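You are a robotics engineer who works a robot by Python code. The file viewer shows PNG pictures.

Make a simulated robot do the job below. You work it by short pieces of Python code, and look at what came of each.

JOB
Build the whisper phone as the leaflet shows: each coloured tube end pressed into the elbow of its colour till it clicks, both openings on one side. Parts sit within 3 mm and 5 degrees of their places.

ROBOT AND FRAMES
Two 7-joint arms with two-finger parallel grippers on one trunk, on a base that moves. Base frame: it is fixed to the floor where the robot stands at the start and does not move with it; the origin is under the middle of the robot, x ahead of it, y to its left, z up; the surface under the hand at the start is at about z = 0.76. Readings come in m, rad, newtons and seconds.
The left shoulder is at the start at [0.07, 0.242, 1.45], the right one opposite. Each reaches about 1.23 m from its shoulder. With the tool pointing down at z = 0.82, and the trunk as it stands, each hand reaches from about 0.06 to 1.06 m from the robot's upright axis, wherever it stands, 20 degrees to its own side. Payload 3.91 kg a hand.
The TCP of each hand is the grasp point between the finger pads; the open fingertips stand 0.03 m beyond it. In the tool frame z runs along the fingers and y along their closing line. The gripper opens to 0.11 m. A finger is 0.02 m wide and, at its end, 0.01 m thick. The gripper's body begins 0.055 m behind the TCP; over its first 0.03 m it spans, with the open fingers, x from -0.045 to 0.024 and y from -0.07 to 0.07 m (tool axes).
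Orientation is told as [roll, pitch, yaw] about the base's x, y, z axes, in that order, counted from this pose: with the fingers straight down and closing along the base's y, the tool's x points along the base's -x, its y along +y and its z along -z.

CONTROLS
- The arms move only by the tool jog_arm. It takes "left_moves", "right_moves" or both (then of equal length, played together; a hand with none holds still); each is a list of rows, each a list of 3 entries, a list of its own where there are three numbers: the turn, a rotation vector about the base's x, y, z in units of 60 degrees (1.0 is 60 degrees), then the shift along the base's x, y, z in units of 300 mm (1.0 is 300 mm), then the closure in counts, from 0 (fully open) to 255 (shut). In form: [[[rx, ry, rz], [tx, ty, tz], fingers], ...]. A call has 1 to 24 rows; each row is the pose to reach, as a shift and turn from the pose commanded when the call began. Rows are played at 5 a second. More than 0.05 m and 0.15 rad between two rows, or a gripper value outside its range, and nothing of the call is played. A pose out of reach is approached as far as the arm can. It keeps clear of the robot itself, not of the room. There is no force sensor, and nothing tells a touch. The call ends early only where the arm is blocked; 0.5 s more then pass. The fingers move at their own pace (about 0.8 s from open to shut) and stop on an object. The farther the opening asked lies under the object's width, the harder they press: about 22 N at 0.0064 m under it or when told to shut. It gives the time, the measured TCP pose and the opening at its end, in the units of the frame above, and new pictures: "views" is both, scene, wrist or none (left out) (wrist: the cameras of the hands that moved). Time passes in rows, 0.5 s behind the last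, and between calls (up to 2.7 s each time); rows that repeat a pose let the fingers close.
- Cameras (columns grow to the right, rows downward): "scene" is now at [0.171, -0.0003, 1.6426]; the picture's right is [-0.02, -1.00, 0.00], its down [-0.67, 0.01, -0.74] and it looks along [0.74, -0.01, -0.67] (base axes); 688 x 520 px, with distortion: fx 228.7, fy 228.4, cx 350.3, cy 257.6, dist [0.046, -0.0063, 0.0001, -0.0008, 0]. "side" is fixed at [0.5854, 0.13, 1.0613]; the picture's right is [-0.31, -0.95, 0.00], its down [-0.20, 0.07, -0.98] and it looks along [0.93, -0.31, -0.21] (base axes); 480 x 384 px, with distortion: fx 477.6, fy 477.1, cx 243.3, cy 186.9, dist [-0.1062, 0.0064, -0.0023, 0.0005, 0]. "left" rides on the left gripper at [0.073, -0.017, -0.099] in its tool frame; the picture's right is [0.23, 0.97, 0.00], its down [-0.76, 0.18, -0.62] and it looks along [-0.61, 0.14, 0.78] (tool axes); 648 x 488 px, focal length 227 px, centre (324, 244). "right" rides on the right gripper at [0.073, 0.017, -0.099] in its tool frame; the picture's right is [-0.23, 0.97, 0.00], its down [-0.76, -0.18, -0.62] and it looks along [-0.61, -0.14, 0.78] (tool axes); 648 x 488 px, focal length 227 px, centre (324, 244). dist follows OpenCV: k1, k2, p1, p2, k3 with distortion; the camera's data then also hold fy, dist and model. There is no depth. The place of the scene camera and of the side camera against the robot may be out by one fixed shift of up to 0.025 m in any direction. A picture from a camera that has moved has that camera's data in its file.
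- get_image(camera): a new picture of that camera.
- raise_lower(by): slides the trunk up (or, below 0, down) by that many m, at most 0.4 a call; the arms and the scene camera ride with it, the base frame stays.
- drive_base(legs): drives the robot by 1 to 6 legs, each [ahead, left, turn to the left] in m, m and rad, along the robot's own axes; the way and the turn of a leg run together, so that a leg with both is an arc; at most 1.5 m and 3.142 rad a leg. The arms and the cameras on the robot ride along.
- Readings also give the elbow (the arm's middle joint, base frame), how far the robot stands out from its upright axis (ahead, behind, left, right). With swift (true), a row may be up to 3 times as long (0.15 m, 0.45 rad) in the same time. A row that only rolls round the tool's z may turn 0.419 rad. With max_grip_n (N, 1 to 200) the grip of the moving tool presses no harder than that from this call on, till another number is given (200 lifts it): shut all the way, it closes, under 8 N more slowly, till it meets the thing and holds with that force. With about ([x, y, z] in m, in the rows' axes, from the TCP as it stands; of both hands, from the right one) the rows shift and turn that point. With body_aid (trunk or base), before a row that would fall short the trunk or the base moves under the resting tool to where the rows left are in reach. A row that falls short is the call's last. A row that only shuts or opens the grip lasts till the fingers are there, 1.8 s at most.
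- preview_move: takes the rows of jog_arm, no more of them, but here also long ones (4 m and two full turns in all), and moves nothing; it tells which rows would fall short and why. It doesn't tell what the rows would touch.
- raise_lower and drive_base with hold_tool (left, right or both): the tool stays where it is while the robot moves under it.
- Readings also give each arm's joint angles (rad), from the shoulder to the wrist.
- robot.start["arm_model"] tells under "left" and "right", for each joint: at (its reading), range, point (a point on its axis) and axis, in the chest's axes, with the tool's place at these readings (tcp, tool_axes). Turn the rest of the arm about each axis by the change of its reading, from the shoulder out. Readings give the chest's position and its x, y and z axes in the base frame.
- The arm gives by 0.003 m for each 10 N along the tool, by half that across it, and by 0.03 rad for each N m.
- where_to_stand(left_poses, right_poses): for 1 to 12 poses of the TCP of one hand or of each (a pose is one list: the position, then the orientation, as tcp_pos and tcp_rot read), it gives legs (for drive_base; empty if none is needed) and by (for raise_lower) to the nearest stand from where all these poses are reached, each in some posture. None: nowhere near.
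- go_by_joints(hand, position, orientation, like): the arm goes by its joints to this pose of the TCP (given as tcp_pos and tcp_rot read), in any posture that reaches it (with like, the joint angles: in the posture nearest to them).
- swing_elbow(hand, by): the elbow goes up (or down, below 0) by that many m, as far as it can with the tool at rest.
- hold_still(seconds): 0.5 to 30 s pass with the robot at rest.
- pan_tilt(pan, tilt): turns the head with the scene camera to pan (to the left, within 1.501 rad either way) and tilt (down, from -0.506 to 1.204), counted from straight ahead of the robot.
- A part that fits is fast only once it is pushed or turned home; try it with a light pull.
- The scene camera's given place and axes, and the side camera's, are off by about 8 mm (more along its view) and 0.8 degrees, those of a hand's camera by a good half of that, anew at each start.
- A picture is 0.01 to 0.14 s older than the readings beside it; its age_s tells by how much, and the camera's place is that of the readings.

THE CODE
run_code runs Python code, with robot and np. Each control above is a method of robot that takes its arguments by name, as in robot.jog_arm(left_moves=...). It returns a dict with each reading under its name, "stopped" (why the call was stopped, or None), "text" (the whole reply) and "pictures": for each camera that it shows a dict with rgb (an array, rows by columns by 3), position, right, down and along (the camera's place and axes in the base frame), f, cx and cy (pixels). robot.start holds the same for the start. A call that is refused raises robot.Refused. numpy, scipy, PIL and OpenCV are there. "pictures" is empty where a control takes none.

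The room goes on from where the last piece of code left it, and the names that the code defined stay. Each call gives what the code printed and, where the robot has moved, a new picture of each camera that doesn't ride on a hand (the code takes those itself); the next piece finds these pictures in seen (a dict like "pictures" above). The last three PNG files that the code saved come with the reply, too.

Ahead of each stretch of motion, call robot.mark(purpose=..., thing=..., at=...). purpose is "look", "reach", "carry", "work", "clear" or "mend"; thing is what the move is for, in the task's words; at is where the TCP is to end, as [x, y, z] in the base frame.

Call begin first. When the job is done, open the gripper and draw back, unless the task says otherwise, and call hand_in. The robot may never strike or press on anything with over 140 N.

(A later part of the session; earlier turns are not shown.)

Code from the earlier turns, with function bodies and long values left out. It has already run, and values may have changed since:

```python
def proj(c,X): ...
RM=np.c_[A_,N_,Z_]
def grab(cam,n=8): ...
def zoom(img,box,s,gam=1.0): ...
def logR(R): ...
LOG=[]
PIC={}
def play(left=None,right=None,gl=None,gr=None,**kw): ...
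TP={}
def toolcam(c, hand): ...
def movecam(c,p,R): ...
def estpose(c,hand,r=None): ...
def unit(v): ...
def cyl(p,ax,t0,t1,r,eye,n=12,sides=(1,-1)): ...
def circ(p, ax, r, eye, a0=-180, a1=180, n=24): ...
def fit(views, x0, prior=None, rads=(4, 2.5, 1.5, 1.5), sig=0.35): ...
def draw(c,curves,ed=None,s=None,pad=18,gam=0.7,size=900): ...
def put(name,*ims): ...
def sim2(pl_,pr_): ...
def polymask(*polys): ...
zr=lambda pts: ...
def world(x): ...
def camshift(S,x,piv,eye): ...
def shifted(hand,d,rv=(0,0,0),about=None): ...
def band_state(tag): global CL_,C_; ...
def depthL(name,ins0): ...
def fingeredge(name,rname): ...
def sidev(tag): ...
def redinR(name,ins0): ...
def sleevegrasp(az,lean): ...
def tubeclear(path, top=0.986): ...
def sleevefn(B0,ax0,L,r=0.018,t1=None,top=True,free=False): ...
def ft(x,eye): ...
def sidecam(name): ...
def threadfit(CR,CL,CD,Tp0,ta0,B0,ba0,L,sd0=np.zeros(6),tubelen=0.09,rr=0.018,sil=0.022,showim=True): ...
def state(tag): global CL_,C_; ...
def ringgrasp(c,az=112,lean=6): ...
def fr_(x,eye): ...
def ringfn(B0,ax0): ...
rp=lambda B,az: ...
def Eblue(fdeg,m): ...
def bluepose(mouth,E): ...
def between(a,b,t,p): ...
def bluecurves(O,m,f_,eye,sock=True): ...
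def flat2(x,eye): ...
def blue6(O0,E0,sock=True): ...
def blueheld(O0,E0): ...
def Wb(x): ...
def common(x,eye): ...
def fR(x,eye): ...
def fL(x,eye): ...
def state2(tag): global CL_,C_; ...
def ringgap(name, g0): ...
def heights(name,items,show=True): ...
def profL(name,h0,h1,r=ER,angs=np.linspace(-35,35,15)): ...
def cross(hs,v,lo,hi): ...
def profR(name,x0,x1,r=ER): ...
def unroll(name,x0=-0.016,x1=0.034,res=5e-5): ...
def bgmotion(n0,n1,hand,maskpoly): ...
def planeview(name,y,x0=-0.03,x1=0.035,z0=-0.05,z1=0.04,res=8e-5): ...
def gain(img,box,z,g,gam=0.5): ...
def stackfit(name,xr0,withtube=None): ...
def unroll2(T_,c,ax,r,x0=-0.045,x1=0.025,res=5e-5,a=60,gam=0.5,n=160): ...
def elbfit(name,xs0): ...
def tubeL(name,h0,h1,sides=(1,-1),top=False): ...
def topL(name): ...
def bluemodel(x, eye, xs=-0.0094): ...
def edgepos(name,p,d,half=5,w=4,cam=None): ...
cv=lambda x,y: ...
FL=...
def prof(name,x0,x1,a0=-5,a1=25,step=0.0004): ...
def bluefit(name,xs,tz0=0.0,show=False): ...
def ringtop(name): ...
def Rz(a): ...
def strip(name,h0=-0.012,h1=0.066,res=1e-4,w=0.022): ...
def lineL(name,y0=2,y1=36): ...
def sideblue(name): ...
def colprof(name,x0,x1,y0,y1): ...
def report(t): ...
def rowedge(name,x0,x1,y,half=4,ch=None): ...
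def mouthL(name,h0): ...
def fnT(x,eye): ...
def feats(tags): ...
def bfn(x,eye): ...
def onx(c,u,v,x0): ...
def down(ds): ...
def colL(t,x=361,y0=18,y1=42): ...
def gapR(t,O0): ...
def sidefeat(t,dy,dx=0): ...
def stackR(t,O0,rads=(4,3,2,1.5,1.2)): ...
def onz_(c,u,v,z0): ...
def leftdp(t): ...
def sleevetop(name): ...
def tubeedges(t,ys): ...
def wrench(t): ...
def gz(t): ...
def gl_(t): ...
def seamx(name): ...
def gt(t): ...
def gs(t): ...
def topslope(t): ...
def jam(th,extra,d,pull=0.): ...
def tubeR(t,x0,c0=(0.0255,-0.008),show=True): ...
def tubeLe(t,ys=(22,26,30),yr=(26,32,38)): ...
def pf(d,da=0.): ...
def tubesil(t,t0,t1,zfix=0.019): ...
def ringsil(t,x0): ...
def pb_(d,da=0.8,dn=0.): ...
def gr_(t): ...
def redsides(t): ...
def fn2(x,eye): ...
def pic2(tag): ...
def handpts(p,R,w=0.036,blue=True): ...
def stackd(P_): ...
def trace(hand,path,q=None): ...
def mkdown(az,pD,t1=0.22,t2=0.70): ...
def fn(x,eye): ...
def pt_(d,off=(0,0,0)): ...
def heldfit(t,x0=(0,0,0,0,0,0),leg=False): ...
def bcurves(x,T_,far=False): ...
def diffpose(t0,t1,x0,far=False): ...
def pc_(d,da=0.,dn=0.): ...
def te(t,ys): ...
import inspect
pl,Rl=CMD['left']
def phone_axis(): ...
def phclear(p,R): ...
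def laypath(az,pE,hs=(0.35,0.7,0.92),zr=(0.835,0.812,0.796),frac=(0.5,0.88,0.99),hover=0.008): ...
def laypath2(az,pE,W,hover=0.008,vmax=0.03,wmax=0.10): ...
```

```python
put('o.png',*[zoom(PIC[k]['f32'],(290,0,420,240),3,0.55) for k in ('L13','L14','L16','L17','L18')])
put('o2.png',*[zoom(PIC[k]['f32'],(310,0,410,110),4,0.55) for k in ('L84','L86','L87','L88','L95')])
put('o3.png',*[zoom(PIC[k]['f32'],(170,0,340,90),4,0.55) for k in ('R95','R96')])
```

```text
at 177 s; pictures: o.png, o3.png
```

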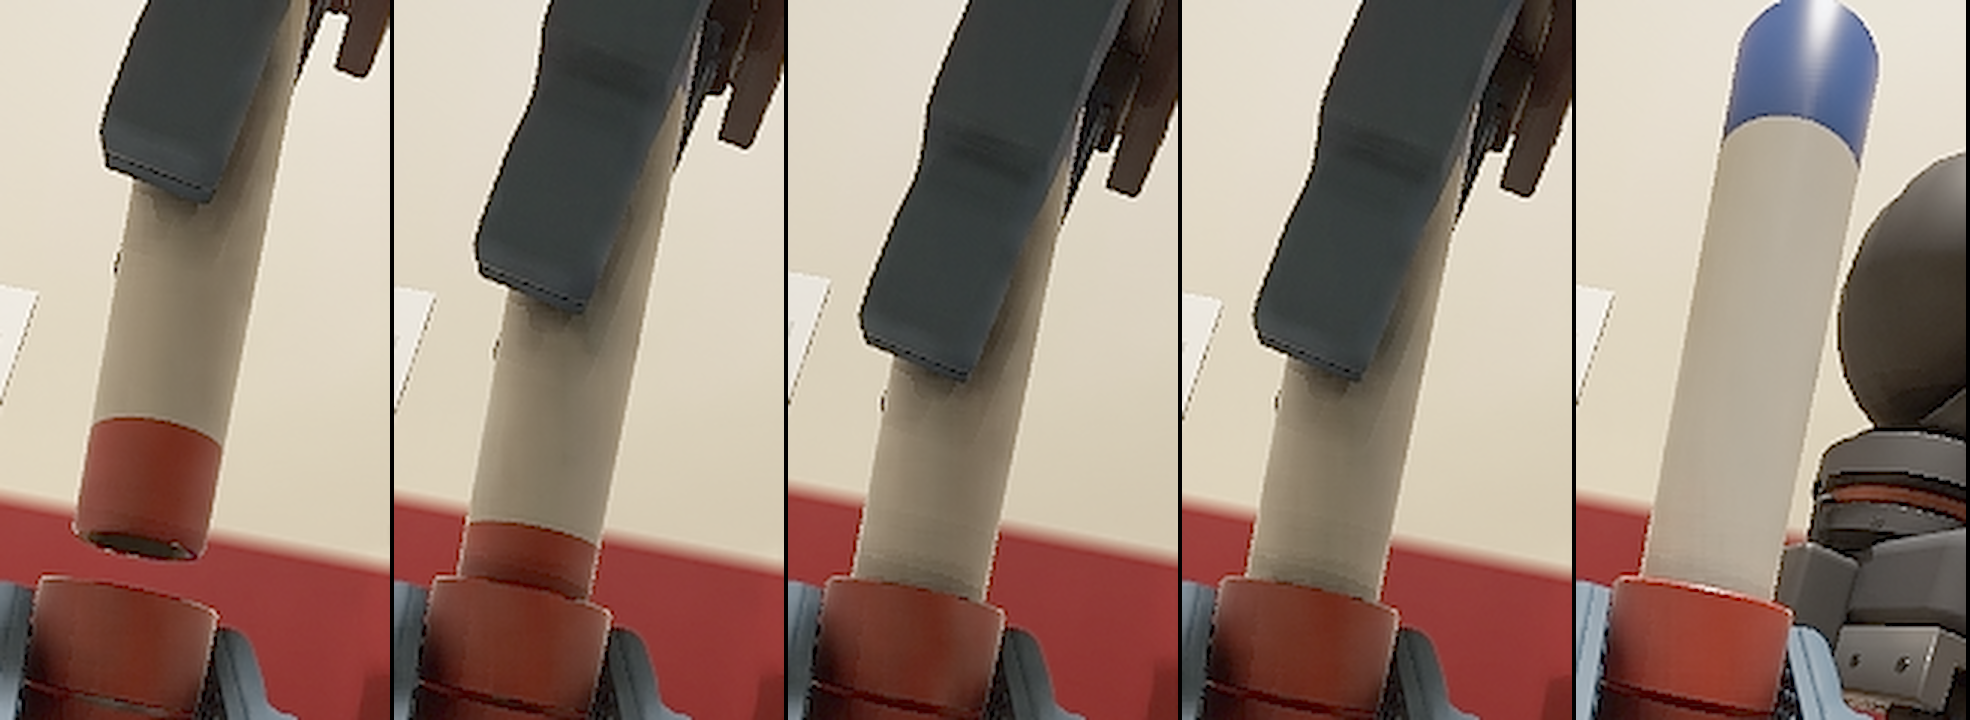

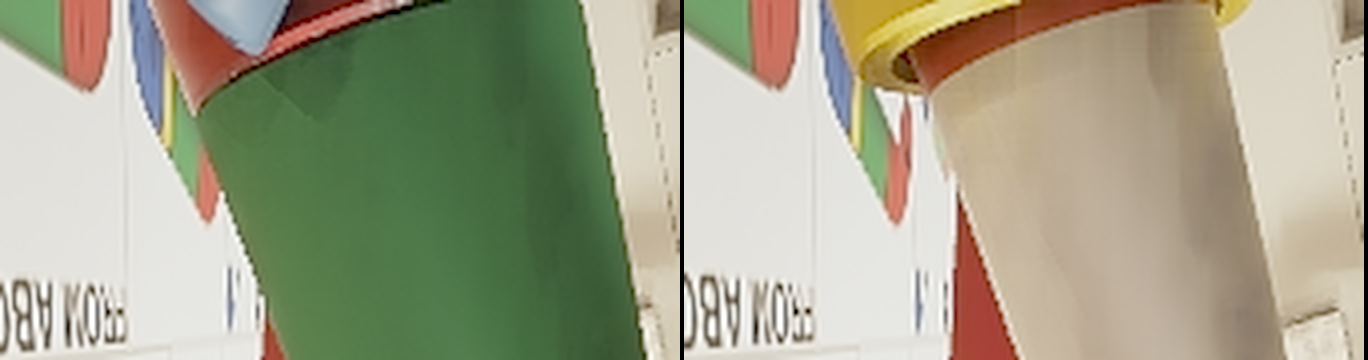

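```python
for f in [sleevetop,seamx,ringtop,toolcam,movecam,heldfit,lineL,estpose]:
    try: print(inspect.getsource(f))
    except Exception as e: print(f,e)
put('o2.png',*[zoom(PIC[k]['f32'],(310,0,405,110),4,0.55) for k in ('L84','L86','L87','L88','L95')])
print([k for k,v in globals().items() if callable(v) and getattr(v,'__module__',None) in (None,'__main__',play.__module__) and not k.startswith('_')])
```

```text
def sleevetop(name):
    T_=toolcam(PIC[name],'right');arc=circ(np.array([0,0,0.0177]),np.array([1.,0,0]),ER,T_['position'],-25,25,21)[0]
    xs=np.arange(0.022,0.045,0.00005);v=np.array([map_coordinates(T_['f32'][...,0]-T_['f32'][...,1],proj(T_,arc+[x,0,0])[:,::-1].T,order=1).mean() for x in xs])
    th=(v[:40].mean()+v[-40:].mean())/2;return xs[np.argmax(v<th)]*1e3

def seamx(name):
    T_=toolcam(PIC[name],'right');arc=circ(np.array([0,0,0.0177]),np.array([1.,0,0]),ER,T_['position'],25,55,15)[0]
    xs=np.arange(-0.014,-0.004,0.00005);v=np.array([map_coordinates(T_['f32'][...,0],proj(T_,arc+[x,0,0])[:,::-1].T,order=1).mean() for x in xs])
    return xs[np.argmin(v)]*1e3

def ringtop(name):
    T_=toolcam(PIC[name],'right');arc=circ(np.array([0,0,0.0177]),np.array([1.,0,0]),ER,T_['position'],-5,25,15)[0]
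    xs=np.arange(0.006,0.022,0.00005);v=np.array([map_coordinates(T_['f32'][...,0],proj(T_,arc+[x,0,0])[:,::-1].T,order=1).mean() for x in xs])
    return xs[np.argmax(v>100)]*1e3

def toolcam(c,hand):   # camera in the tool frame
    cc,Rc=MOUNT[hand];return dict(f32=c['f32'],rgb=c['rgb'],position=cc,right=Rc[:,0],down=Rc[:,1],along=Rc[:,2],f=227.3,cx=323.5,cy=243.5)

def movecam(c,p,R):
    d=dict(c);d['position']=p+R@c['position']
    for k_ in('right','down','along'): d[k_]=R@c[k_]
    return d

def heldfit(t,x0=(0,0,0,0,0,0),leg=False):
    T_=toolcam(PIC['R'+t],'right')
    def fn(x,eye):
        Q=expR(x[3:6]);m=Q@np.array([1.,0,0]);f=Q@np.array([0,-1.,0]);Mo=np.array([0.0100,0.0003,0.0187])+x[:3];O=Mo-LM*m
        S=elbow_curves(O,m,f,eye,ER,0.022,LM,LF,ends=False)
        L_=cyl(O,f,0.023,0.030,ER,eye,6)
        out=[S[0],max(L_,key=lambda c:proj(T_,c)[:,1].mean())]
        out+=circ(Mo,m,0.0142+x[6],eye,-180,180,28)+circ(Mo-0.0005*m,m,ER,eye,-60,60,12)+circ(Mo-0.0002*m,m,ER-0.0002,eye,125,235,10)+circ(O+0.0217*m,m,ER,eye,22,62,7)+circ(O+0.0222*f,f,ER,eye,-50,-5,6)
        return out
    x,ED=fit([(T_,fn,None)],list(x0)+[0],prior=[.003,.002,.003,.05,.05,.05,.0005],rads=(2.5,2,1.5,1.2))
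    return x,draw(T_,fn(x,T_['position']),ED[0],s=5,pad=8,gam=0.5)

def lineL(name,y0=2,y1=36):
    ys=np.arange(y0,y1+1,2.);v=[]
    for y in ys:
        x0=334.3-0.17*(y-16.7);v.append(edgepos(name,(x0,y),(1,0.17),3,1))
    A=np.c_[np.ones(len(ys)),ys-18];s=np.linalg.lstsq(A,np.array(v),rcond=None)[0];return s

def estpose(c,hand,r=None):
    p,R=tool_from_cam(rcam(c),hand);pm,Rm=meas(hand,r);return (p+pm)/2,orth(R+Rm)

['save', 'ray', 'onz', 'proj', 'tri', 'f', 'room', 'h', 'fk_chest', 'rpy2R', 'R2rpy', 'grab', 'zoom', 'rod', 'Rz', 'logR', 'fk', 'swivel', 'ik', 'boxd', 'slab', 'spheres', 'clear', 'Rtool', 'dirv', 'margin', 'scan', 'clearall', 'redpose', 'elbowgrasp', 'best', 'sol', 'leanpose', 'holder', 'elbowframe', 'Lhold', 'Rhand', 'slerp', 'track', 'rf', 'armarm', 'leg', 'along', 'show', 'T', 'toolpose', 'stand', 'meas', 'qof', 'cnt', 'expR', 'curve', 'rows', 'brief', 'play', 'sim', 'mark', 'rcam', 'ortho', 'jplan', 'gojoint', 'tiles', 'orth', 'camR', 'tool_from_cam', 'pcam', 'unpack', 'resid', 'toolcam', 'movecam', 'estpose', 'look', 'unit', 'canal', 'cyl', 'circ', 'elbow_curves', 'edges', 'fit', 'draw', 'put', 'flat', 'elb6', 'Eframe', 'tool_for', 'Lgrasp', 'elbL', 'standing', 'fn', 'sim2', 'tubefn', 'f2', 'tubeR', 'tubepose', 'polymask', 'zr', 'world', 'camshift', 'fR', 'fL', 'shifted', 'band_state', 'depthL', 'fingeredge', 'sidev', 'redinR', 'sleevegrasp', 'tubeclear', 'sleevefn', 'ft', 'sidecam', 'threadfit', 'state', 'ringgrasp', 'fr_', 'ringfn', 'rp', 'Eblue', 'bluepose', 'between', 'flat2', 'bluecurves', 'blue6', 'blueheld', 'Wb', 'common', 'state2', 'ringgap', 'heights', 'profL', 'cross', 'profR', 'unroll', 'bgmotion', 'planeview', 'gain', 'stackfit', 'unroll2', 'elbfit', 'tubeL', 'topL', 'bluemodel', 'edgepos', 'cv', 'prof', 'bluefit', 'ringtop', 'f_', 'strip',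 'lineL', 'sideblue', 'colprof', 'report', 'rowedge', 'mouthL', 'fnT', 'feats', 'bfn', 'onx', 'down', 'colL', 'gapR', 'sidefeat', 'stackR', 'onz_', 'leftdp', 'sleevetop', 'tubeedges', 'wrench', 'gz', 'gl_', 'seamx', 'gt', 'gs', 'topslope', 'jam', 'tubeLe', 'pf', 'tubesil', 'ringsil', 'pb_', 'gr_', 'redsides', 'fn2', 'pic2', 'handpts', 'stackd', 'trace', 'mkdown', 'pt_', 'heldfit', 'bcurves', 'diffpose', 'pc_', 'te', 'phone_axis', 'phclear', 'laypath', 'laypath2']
at 177 s; pictures: o2.png
```

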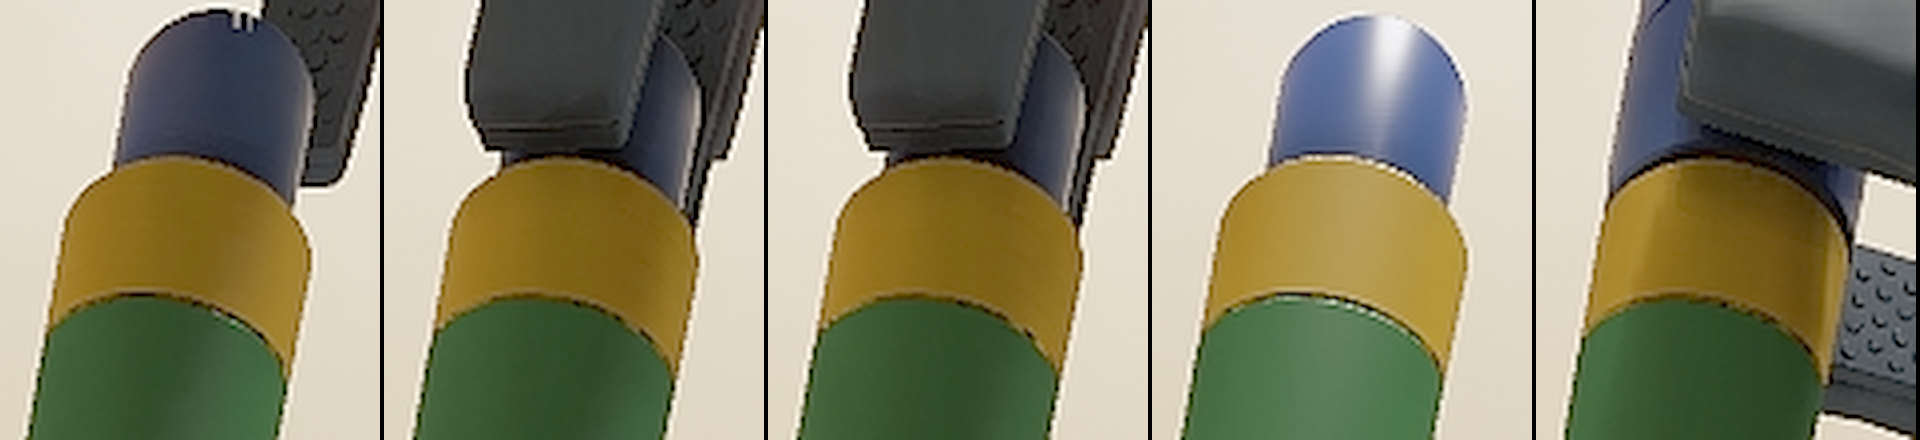

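```python
from scipy.ndimage import map_coordinates
def scanarc(cam,c0,ax,r,a0,a1,xs,fun,n=15):
    arc=circ(np.array(c0,float),np.array(ax,float),r,cam['position'],a0,a1,n)[0];im=fun(cam['f32'])
    out=[]
    for x in xs:
        uv=proj(cam,arc+x*np.array(ax));ok=(uv[:,1]>=0)&(uv[:,1]<487)
        out.append(map_coordinates(im,uv[ok][:,::-1].T,order=1).mean() if ok.sum()>n//2 else np.nan)
    return np.array(out)
def cylfit(cam,c0,ax,r,x0,x1,prior=(.004,.004,.05,.05)):
    ax=unit(np.array(ax,float));u=unit(np.cross(ax,[0.3,0.5,0.8]));v=np.cross(ax,u)
    def fn(x,eye): return cyl(np.array(c0)+x[0]*u+x[1]*v,unit(ax+x[2]*u+x[3]*v),x0,x1,r,eye,14)
    x,ED=fit([(cam,fn,None)],[0,0,0,0],prior=list(prior),rads=(5,3,2,1.5))
    return np.array(c0)+x[0]*u+x[1]*v,unit(ax+x[2]*u+x[3]*v)
T6=toolcam(PIC['R96'],'right');T5=toolcam(PIC['R95'],'right')
c6,a6=cylfit(T6,[0,0,0.018],[1,0,0],0.0135,0.02,0.08);print(c6,a6)
c5,a5=cylfit(T5,[0,0,0.018],[1,0,0],0.0175,0.035,0.08);print(c5,a5)
xs=np.arange(0.084,0.097,0.00025)
for a0,a1 in((-60,-30),(-30,0),(0,30),(30,60)):
    v6=scanarc(T6,c6,a6,0.0135,a0,a1,xs,lambda f:f[...,1]);v5=scanarc(T5,c5,a5,0.0175,a0,a1,xs,lambda f:f[...,0]-f[...,1])
    def cr(v):
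        ok=~np.isnan(v);vv=v[ok]
        if len(vv)<8: return None
        g=np.abs(np.diff(vv));j=np.argmax(g);lo,hi=max(0,j-2),j+3;return round(float((g[lo:hi]@(xs[ok][:-1][lo:hi]+0.000125))/g[lo:hi].sum()*1e3),2),round(float(g[j]),1)
    print(a0,a1,cr(v6),cr(v5))
x_,im=heldfit('96');print(np.round(x_,4));put('o.png',im,zoom(PIC['R96']['f32'],(280,185,370,245),10,0.5))
```

```text
fit n 32 rms px 0.22 x(mm) [  2.67  -3.64 -18.75  44.84] sd [ 0.53  0.62  9.28 10.98]
[ 0.         -0.0003369   0.02250421] [ 0.9988211  -0.00785727 -0.04790266]
fit n 32 rms px 0.18 x(mm) [-1.18  1.49 -5.07 22.  ] sd [ 0.53  0.64  8.77 10.82]
[0.         0.00021133 0.01611527] [ 0.99974527 -0.00736286 -0.02133521]
-60 -30 (94.27, 83.9) (90.42, 27.7)
-30 0 (93.82, 84.4) (90.62, 43.4)
0 30 (91.81, 51.1) (90.09, 7.0)
30 60 (91.28, 9.0) (89.33, 4.4)
fit n 74 rms px 0.33 x(mm) [ 1.13  0.26 -1.24 -0.03 -6.72 18.48 -0.22] sd [0.23 0.07 0.31 8.05 3.99 3.27 0.08]
[ 0.0011  0.0003 -0.0012 -0.     -0.0067  0.0185 -0.0002]
at 177 s; pictures: o.png
```

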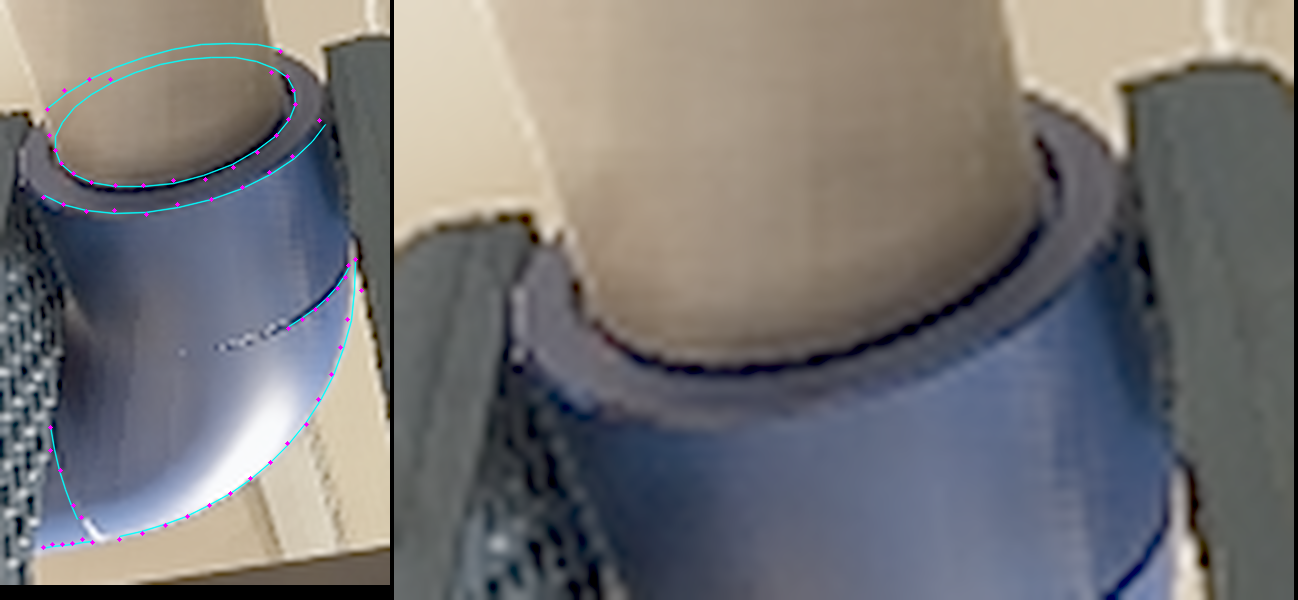

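```python
Rl0=Rl;upL=Rl0.T@np.array([0,0,1.]);mL=Rl0.T@(np.array([1.1145,-0.057,0.884])-pl)
print(upL,mL)
def edgesalong(name,r,x0,x1,xs,funs,arc=(-25,25)):
    T_=toolcam(PIC[name],'left');c,a=cylfit(T_,mL,upL,r,x0,x1,prior=(.003,.003,.02,.02));c=c-a*((c-mL)@upL)/(a@upL)
    return T_,c,a
def crossings(T_,c,a,r,xs,fun,arc=(-25,25),k=3):
    v=scanarc(T_,c,a,r,*arc,xs,fun);g=np.abs(np.diff(v));g[np.isnan(g)]=0;out=[]
    for _ in range(k):
        j=np.argmax(g);lo,hi=max(0,j-3),j+4
        if g[j]<1: break
        out.append((round(float((g[lo:hi]@(xs[:-1][lo:hi]+(xs[1]-xs[0])/2))/g[lo:hi].sum()*1e3),2),round(float(g[j]),1)));g[max(0,j-10):j+11]=0
    return sorted(out)
xs=np.arange(-0.025,0.11,0.0002)
for nm,x0,x1 in(('L13',0.03,0.058),('L14',0.012,0.04),('L16',0.005,0.03),('L18',0.005,0.075),('L19',0.005,0.075)):
    T_,c,a=edgesalong(nm,0.0135,x0,x1,xs,None)
    print(nm,np.round((c-mL)*1e3,1),np.round(np.degrees(a-upL),1),'tube',crossings(T_,c,a,0.0135,xs,lambda f:f[...,1],k=4),'red',crossings(T_,mL,upL,0.018,np.arange(-0.025,0.004,0.0002),lambda f:f[...,1],k=2))
```

```text
[ 0.84108728 -0.00762084  0.54084574] [0.01246938 0.00038481 0.02455408]
fit n 32 rms px 0.11 x(mm) [ 1.64 -1.24  4.78  2.76] sd [ 0.55  0.72 11.2  14.65]
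L13 [-1.1 -0.3  1.7] [-0.  -0.3  0.1] tube [(-18.86, 4.3), (2.29, 6.9), (8.3, 7.5), (32.69, 20.8)] red [(-18.62, 4.6), (1.46, 7.2)]
fit n 32 rms px 0.25 x(mm) [ 1.31 -0.4   3.08 -5.5 ] sd [ 0.43  0.56 12.04 15.38]
L14 [-0.7 -0.6  1. ] [-0.2  0.1  0.3] tube [(-20.55, 3.2), (-18.09, 2.4), (2.04, 3.4), (13.35, 17.7)] red [(-18.23, 3.1), (1.33, 3.4)]
fit n 32 rms px 0.28 x(mm) [  0.3    0.48   8.37 -16.46] sd [ 0.36  0.48 12.1  15.59]
L16 [ 0.1 -0.5 -0.1] [-0.6  0.3  0.8] tube [(-20.72, 3.4), (-18.31, 2.3), (1.89, 5.8), (5.12, 2.5)] red [(-18.32, 3.2), (1.52, 6.4)]
fit n 31 rms px 0.21 x(mm) [  0.45   0.28  -0.89 -10.12] sd [ 0.44  0.59  8.65 11.44]
L18 [-0.1 -0.5  0.1] [-0.2  0.4  0.3] tube [(-18.49, 8.1), (1.54, 43.2), (83.46, 36.1), (102.0, 4.7)] red [(-18.24, 8.1), (0.98, 38.6)]
fit n 32 rms px 0.24 x(mm) [ 0.44  0.31 -1.87 -9.33] sd [ 0.43  0.59  8.65 11.42]
L19 [-0.1 -0.5  0.1] [-0.2  0.5  0.3] tube [(-18.47, 8.3), (1.55, 43.8), (83.34, 35.4), (101.81, 4.0)] red [(-18.24, 8.1), (0.98, 38.7)]
at 177 s; pictures: none, as the robot has not moved
```

```python
def sil(name,x0,slope,y0,y1,yc,half=4):
    ys=np.arange(y0,y1+1,2.);v=[edgepos(name,(x0+slope*(y-yc),y),(1,-slope),half,1) for y in ys]
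    return np.median(v)
print('      tubeL tubeR top | redL redR mouth')
for k in ['L16','L17','L18','L19','L20','L21','L22','L23','L25','L26','L27','L28','L31','L32','L71','L72','L73','L83','L84','L88','L91','L92','L93']:
    a=sil(k,341.5,-0.17,20,34,27);b=sil(k,388.0,-0.12,24,40,32)
    t=edgepos(k,(366.5,3.5),(0,1),3.4,2)
    rl=sil(k,302.5,-0.1,196,204,200,3);m=edgepos(k,(333.7,195.0),(-0.17,1),3,4);rr=sil(k,361.5,-0.1,204,208,206,3)
    print('%4s'%k,*['%6.2f'%v for v in(a,b,t,rl,rr,m)])
put('o.png',*[zoom(PIC[k]['f32'],(325,0,405,70),3,0.55) for k in ('L18','L19','L20','L23','L25','L26','L28','L31')])
put('o2.png',*[zoom(PIC[k]['f32'],(325,0,405,70),3,0.55) for k in ('L32','L71','L73','L83','L88','L91','L92','L93')])
```

```text
tubeL tubeR top | redL redR mouth
 L16  -3.00   1.28  -0.25  -1.28   0.23   0.29
 L17  -3.00   1.29  -1.86  -1.31   0.23   0.28
 L18   0.13   0.75  -2.42  -2.17  -0.13   1.43
 L19   0.13   0.76  -2.42  -2.17  -0.13   1.43
 L20   0.13   0.78  -2.62  -2.17   0.19   1.39
 L21  -0.40   0.53  -2.69  -2.18   0.21   1.15
 L22  -0.43  -2.22  -2.63  -1.31   0.23   0.84
 L23   0.09   0.75  -2.42  -2.20   0.21   0.02
 L25   0.09   0.79  -2.67  -1.31   0.21   0.83
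 L26  -3.19  -1.70  -2.64  -1.41   0.21   0.75
 L27  -2.18   2.54   1.96  -1.47   0.22   0.91
 L28  -0.02   0.65  -1.67  -2.24  -0.45   0.03
 L31  -0.01   0.95  -2.48  -2.24   0.21   0.03
 L32  -1.07  -0.43  -1.42  -2.21  -0.10   0.02
 L71  -2.39  -1.93  -2.04  -2.28  -0.87   1.73
 L72  -1.18  -0.53   0.71  -2.30  -0.74   1.86
 L73  -2.19  -0.54   0.30  -2.27  -0.65   1.85
 L83  -1.50  -1.43  -2.07  -2.28  -1.01   2.37
 L84  -1.48  -0.92  -1.90  -1.71  -0.84   2.38
 L88  -0.84  -0.56  -0.67  -2.28  -0.81   2.38
 L91  -1.16   1.13  -0.07  -2.28  -0.88   2.38
 L92  -1.44  -0.17  -0.07  -2.28  -0.90   2.38
 L93  -1.17   2.46   2.73  -2.27  -1.22   2.37
at 177 s; pictures: o.png, o2.png
```

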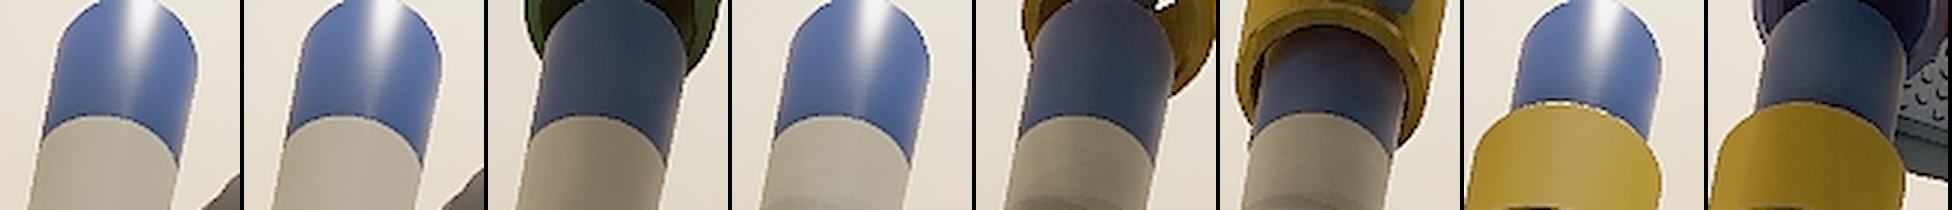

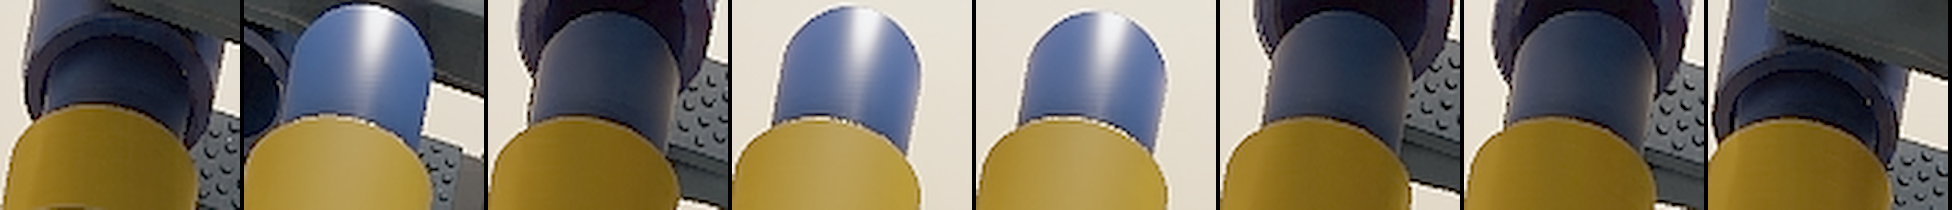

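```python
put('o.png',*[zoom(PIC[k]['f32'],(0,0,648,488),1,0.7) for k in ('R11','R12','R13')])
put('o2.png',*[zoom(PIC[k]['f32'],(0,0,648,488),1,0.7) for k in ('R18','R23','R84')])
put('o3.png',zoom(PIC['L96x']['f32'],(0,60,320,290),6,0.8))
```

```text
at 177 s; pictures: o.png, o2.png, o3.png
```

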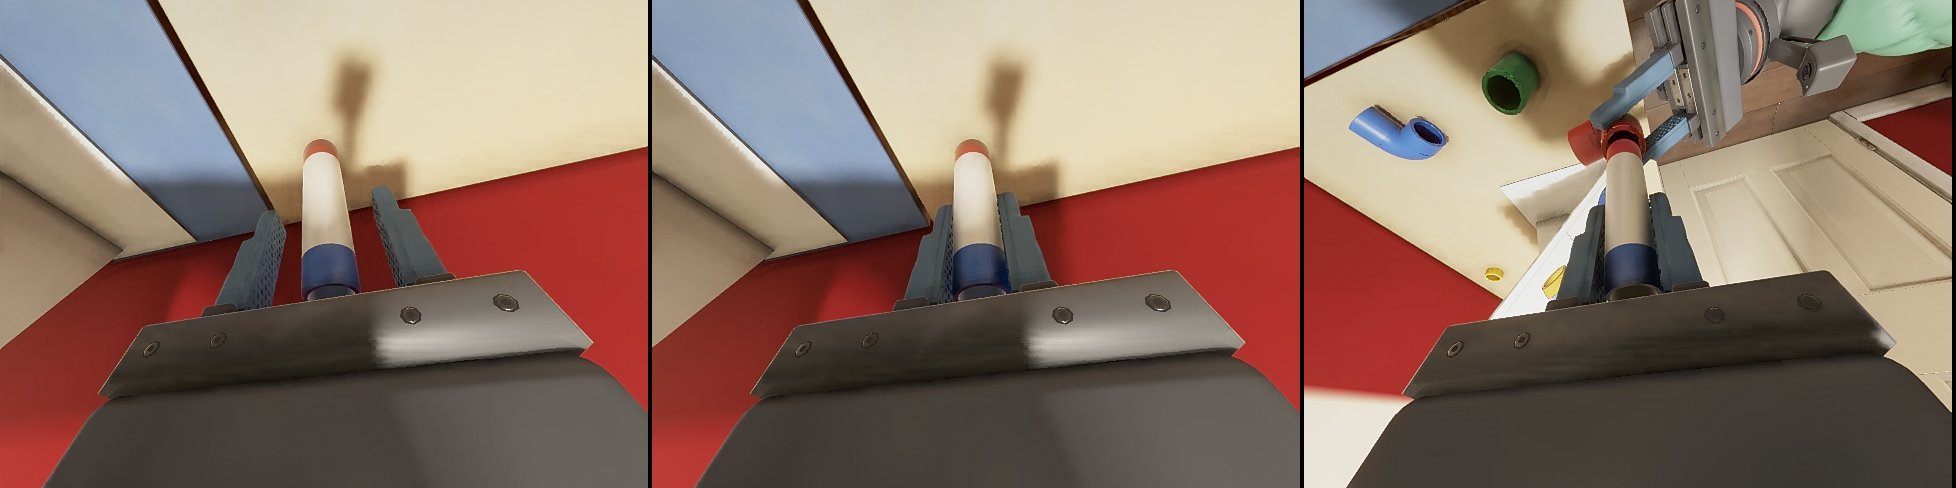

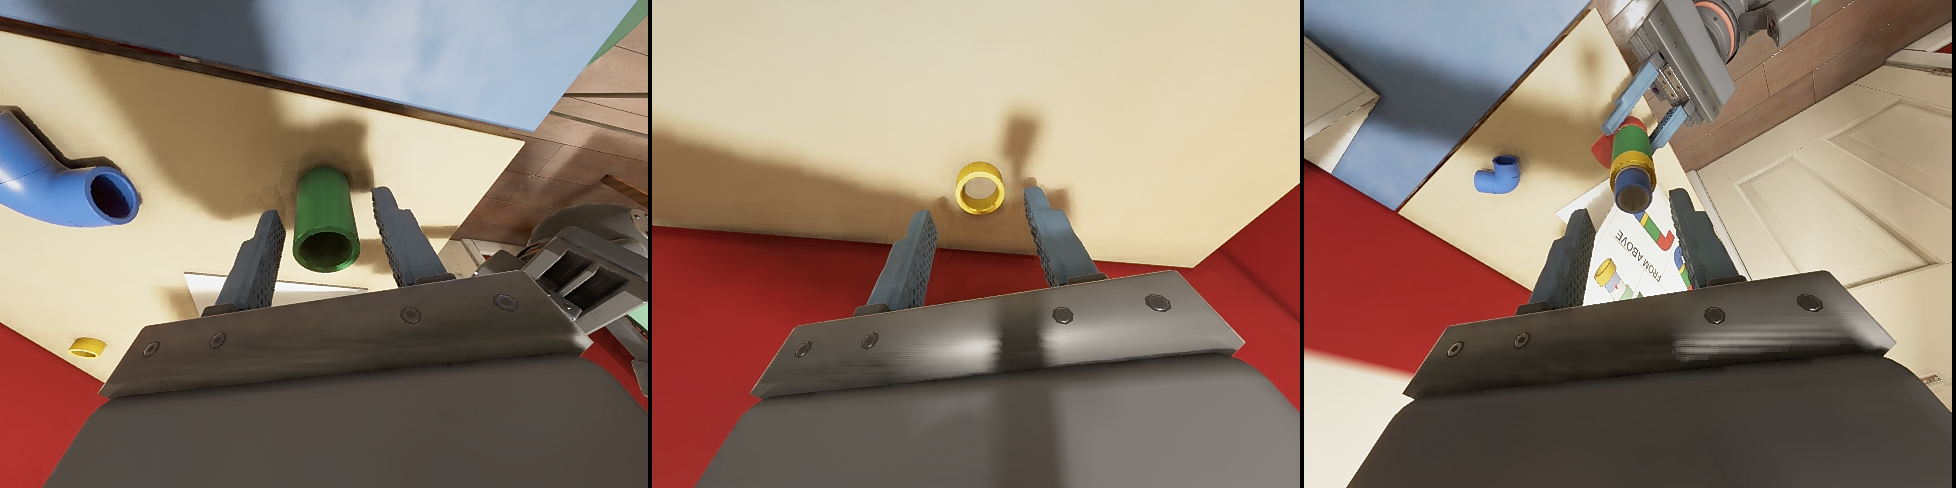

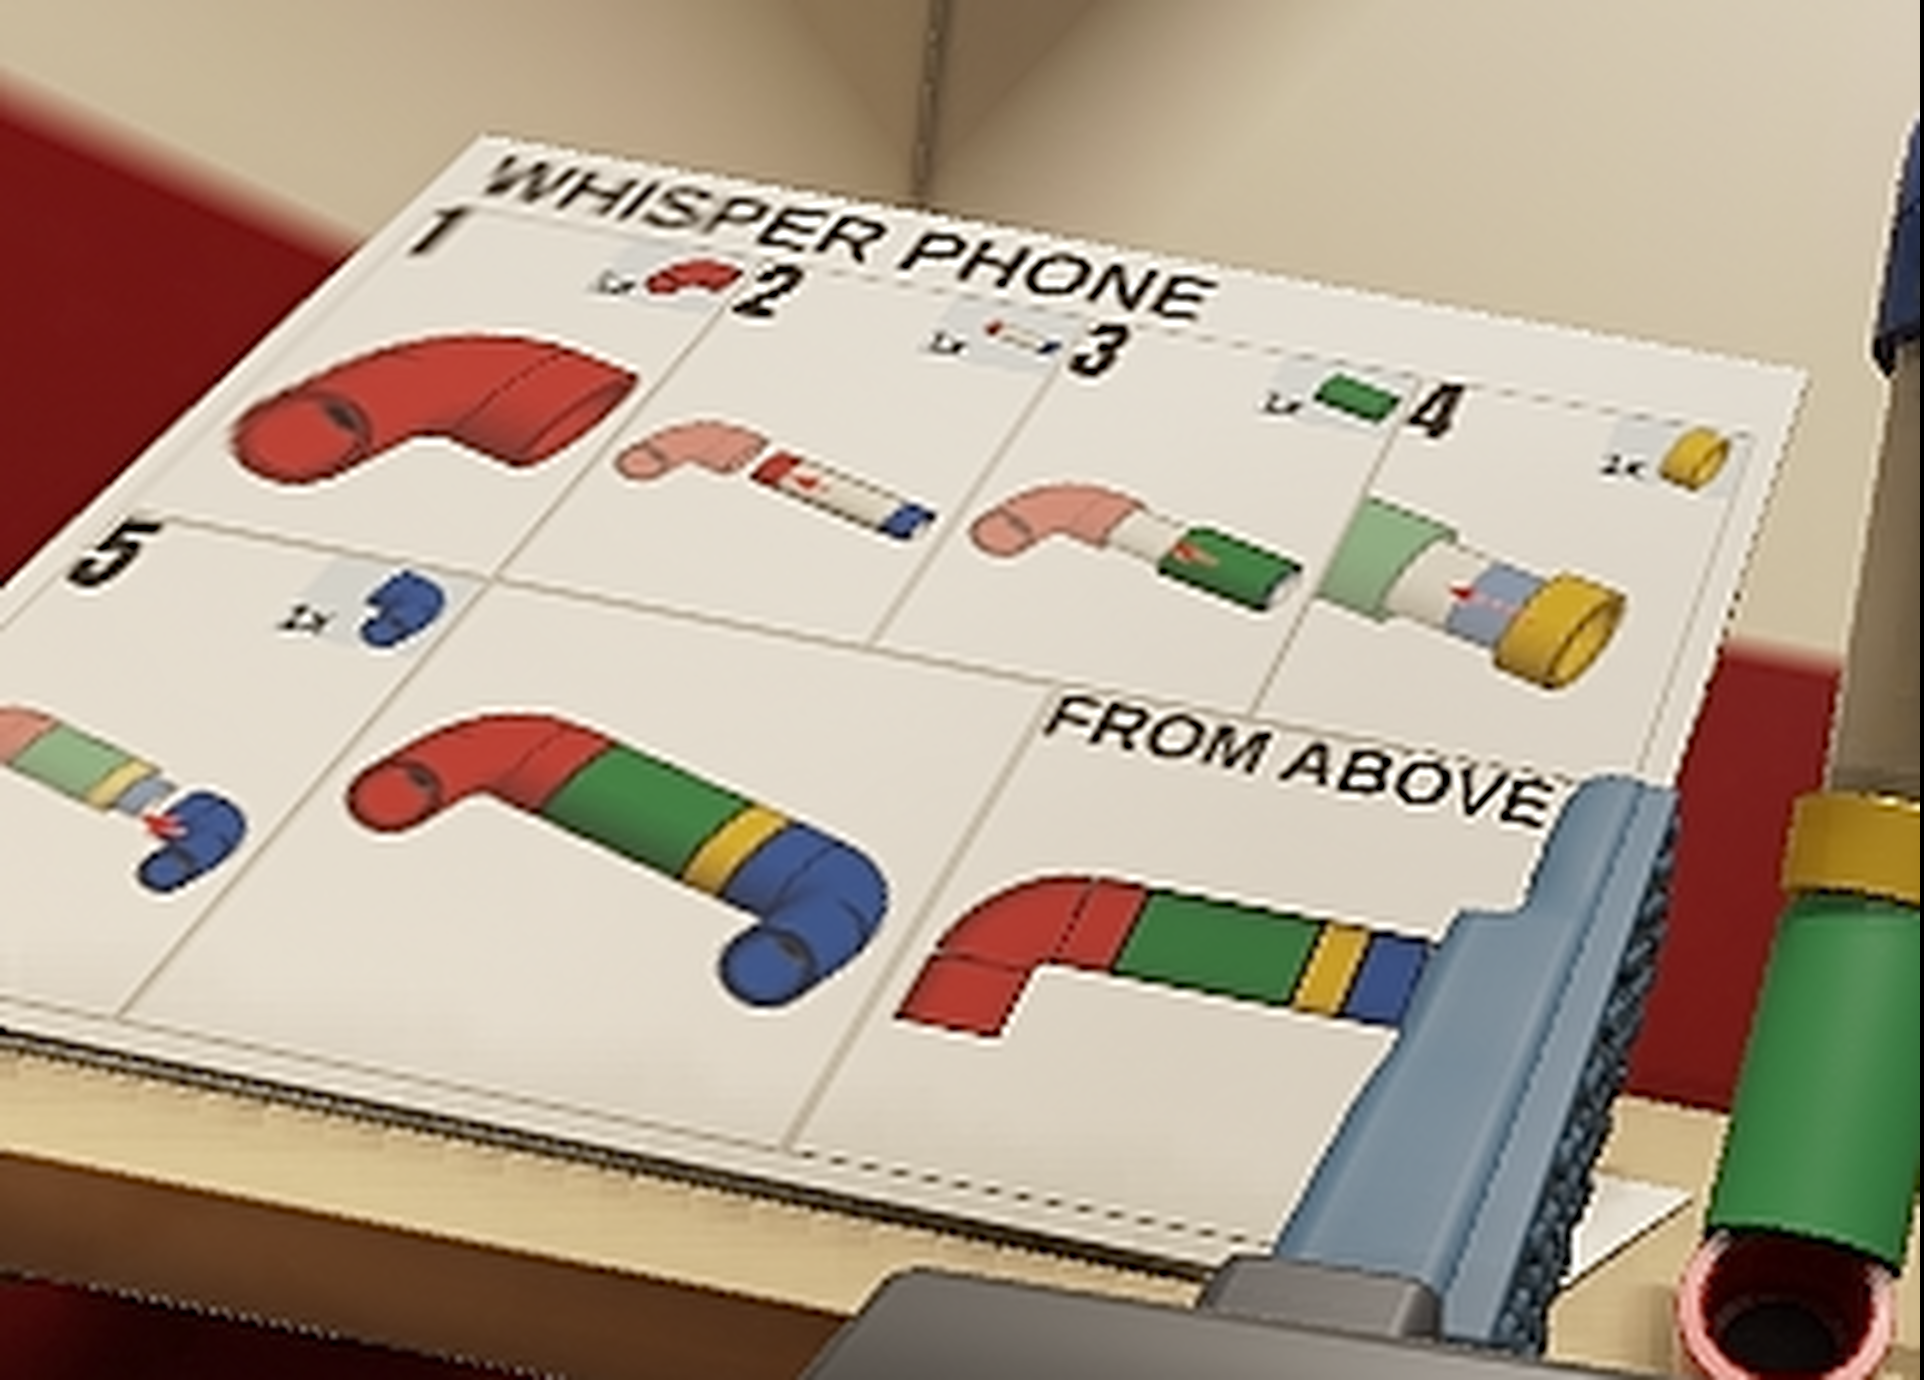

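```python
wL_=unit(np.cross(upL,[0,0,1.]));vL_=np.cross(wL_,upL)
def axisL(x): return mL+x[0]*wL_+x[1]*vL_,unit(upL+x[2]*wL_+x[3]*vL_)
ims=[]
T13=toolcam(PIC['L13'],'left')
def fn13(x,eye):
    c,a=axisL(x);return cyl(c,a,0.035,0.06,0.0135,eye,12)+circ(c+x[4]*a,a,0.0135,eye,-70,70,14)+circ(c+x[5]*a,a,0.0132,eye,-60,60,12)+circ(c+x[5]*a,a,0.0132,eye,125,235,10)+circ(mL+x[6]*upL,upL,0.0178,eye,-60,60,12)
x,ED=fit([(T13,fn13,None)],[0,0,0,0,0.0327,0.012,0.001],prior=[.003,.003,.01,.01,.005,.005,.003]);ims.append(draw(T13,fn13(x,T13['position']),ED[0],s=5,pad=6))
T18=toolcam(PIC['L18'],'left')
def fn18(x,eye):
    c,a=axisL(x);return cyl(c,a,0.004,0.096,0.0135,eye,24)+circ(c+x[4]*a,a,0.0135,eye,-70,70,14)+circ(c+x[5]*a,a,0.0134,eye,35,85,7)+circ(c+x[5]*a,a,0.0134,eye,-85,-35,7)+circ(c+x[6]*a,a,0.0178,eye,-60,60,12)
x,ED=fit([(T18,fn18,None)],[0,0,0,0,0.0834,0.102,0.001],prior=[.003,.003,.02,.02,.005,.005,.003]);x18=x;ims.append(draw(T18,fn18(x,T18['position']),ED[0],s=4,pad=6))
T88=toolcam(PIC['L88'],'left')
def fn88(x,eye):
    c,a=axisL([x[0],x[1],x18[2]+x[2],x18[3]+x[3]]);c2=c+x[7]*wL_+x[8]*vL_;c3=c+x[10]*wL_+x[11]*vL_
    return cyl(c,a,0.086,0.096,0.0135,eye,6)+circ(c+x[4]*a,a,0.0134,eye,-85,85,18)+cyl(c2,a,0.066,0.077,0.0175,eye,8)+circ(c2+x[5]*a,a,0.0173,eye,-85,85,18)+circ(c3+x[9]*a,a,0.0176,eye,-70,70,18)+cyl(c3,a,0.004,0.06,0.018,eye,18)+circ(c+x[6]*a,a,0.0178,eye,-60,60,12)
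x,ED=fit([(T88,fn88,None)],[0,0,0,0,0.1005,0.079,0.0,0,0,0.063,0,0],prior=[.002,.002,.02,.02,.005,.005,.003,.001,.001,.005,.001,.001]);ims.append(draw(T88,fn88(x,T88['position']),ED[0],s=4,pad=6))
put('o.png',*ims)
```

```text
fit n 79 rms px 0.24 x(mm) [  0.15   3.05   8.4  -19.28  33.05  12.29   1.46] sd [0.15 0.47 2.92 4.15 0.18 0.1  0.07]
fit n 91 rms px 0.22 x(mm) [  0.39   0.72  -4.88  -3.14  83.44 102.4    1.19] sd [0.11 0.57 1.5  8.04 0.26 0.44 0.2 ]
fit n 140 rms px 0.24 x(mm) [  0.5   -1.29   5.48  24.04 100.09  76.75  -0.51   0.91  -3.68  62.58
   0.63  -0.45] sd [0.18 0.73 1.87 7.09 0.45 0.3  0.19 0.1  0.53 0.18 0.13 0.58]
at 177 s; pictures: o.png
```

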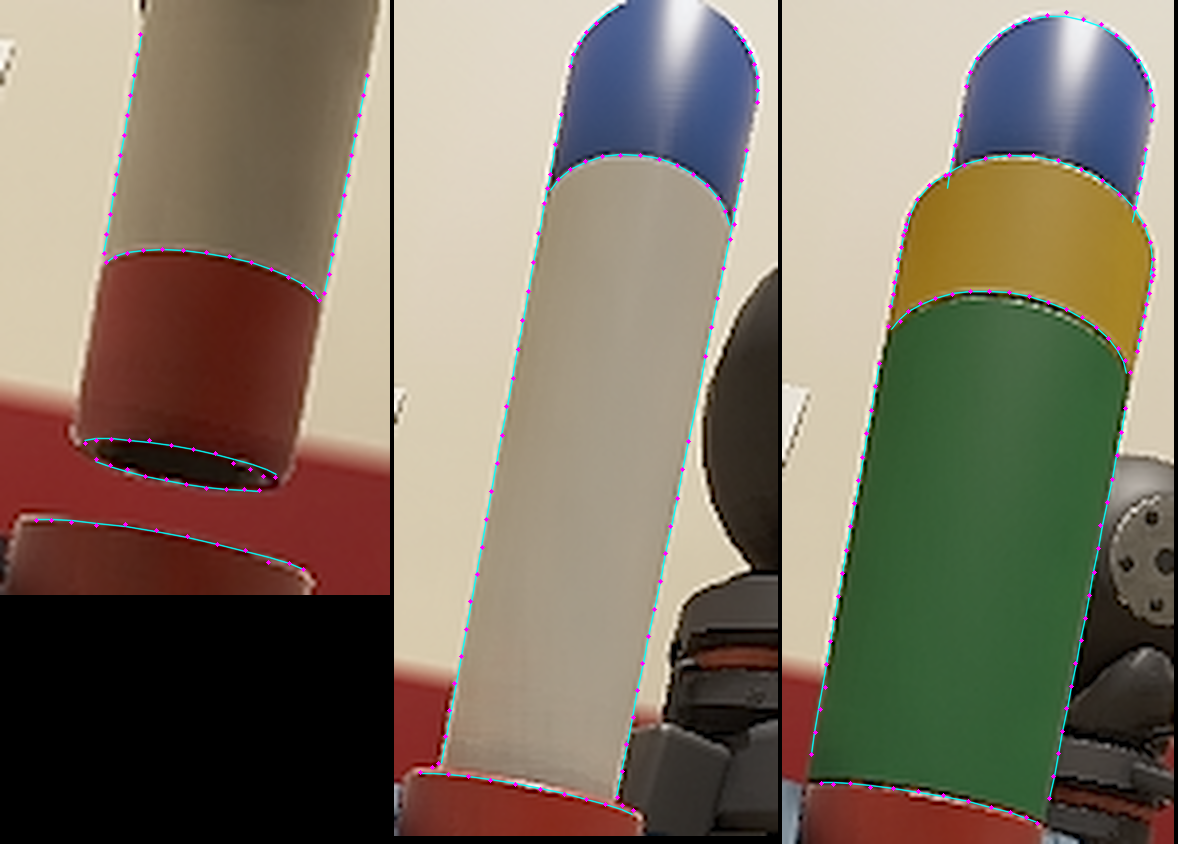

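```python
R0r=TP['R66'][1]
for k in ['R39','R51','R66','R67','R68','R69','R70','R77','R78','R80','R81','R82a','R82b','R82c','R93','R95','R96']:
    print(k,np.round(TP[k][0],4),np.round(np.degrees(logR(TP[k][1]@R0r.T)),2))
put('o.png',*[zoom(PIC[k]['f32'],(215,0,375,300),2,0.55) for k in ('R51','R66','R67','R68','R69','R77')])
put('o2.png',*[zoom(PIC[k]['f32'],(285,0,415,290),2,0.55) for k in ('L51','L66','L67','L68','L69','L77','L81')])
```

```text
R39 [ 1.0983 -0.0599  0.9825] [-0.76 -0.03  0.12]
R51 [ 1.0972 -0.0605  0.994 ] [1.57 0.32 0.27]
R66 [ 1.0967 -0.0608  0.9871] [0. 0. 0.]
R67 [ 1.1053 -0.0607  0.9816] [-0.32  4.08  0.16]
R68 [ 1.1076 -0.0608  0.9816] [-0.56  5.06  0.09]
R69 [ 1.1115 -0.0587  0.982 ] [-1.14  6.37  0.05]
R70 [ 1.1134 -0.0572  0.9892] [-0.82  6.88  0.11]
R77 [ 1.0976 -0.0603  1.0198] [0.27 0.3  0.18]
R78 [ 1.0972 -0.06    0.9852] [ 0.12 -0.01  0.07]
R80 [ 1.0975 -0.0608  0.9771] [0.18 0.2  0.14]
R81 [ 1.1109 -0.0586  0.9821] [-1.22  6.74 -0.03]
R82a [ 1.1112 -0.0577  0.9829] [-1.25  7.    0.05]
R82b [ 1.1118 -0.0592  0.9838] [-1.24  7.04  0.06]
R82c [ 1.1121 -0.0588  0.9884] [-1.01  6.96  0.17]
R93 [ 1.1006 -0.0621  0.9844] [ 0.68  1.31 -0.3 ]
R95 [ 1.0973 -0.0606  0.9724] [ 0.68  0.94 -0.2 ]
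R96 [ 1.0984 -0.0614  0.9731] [ 0.67  1.33 -0.22]
at 177 s; pictures: o.png, o2.png
```

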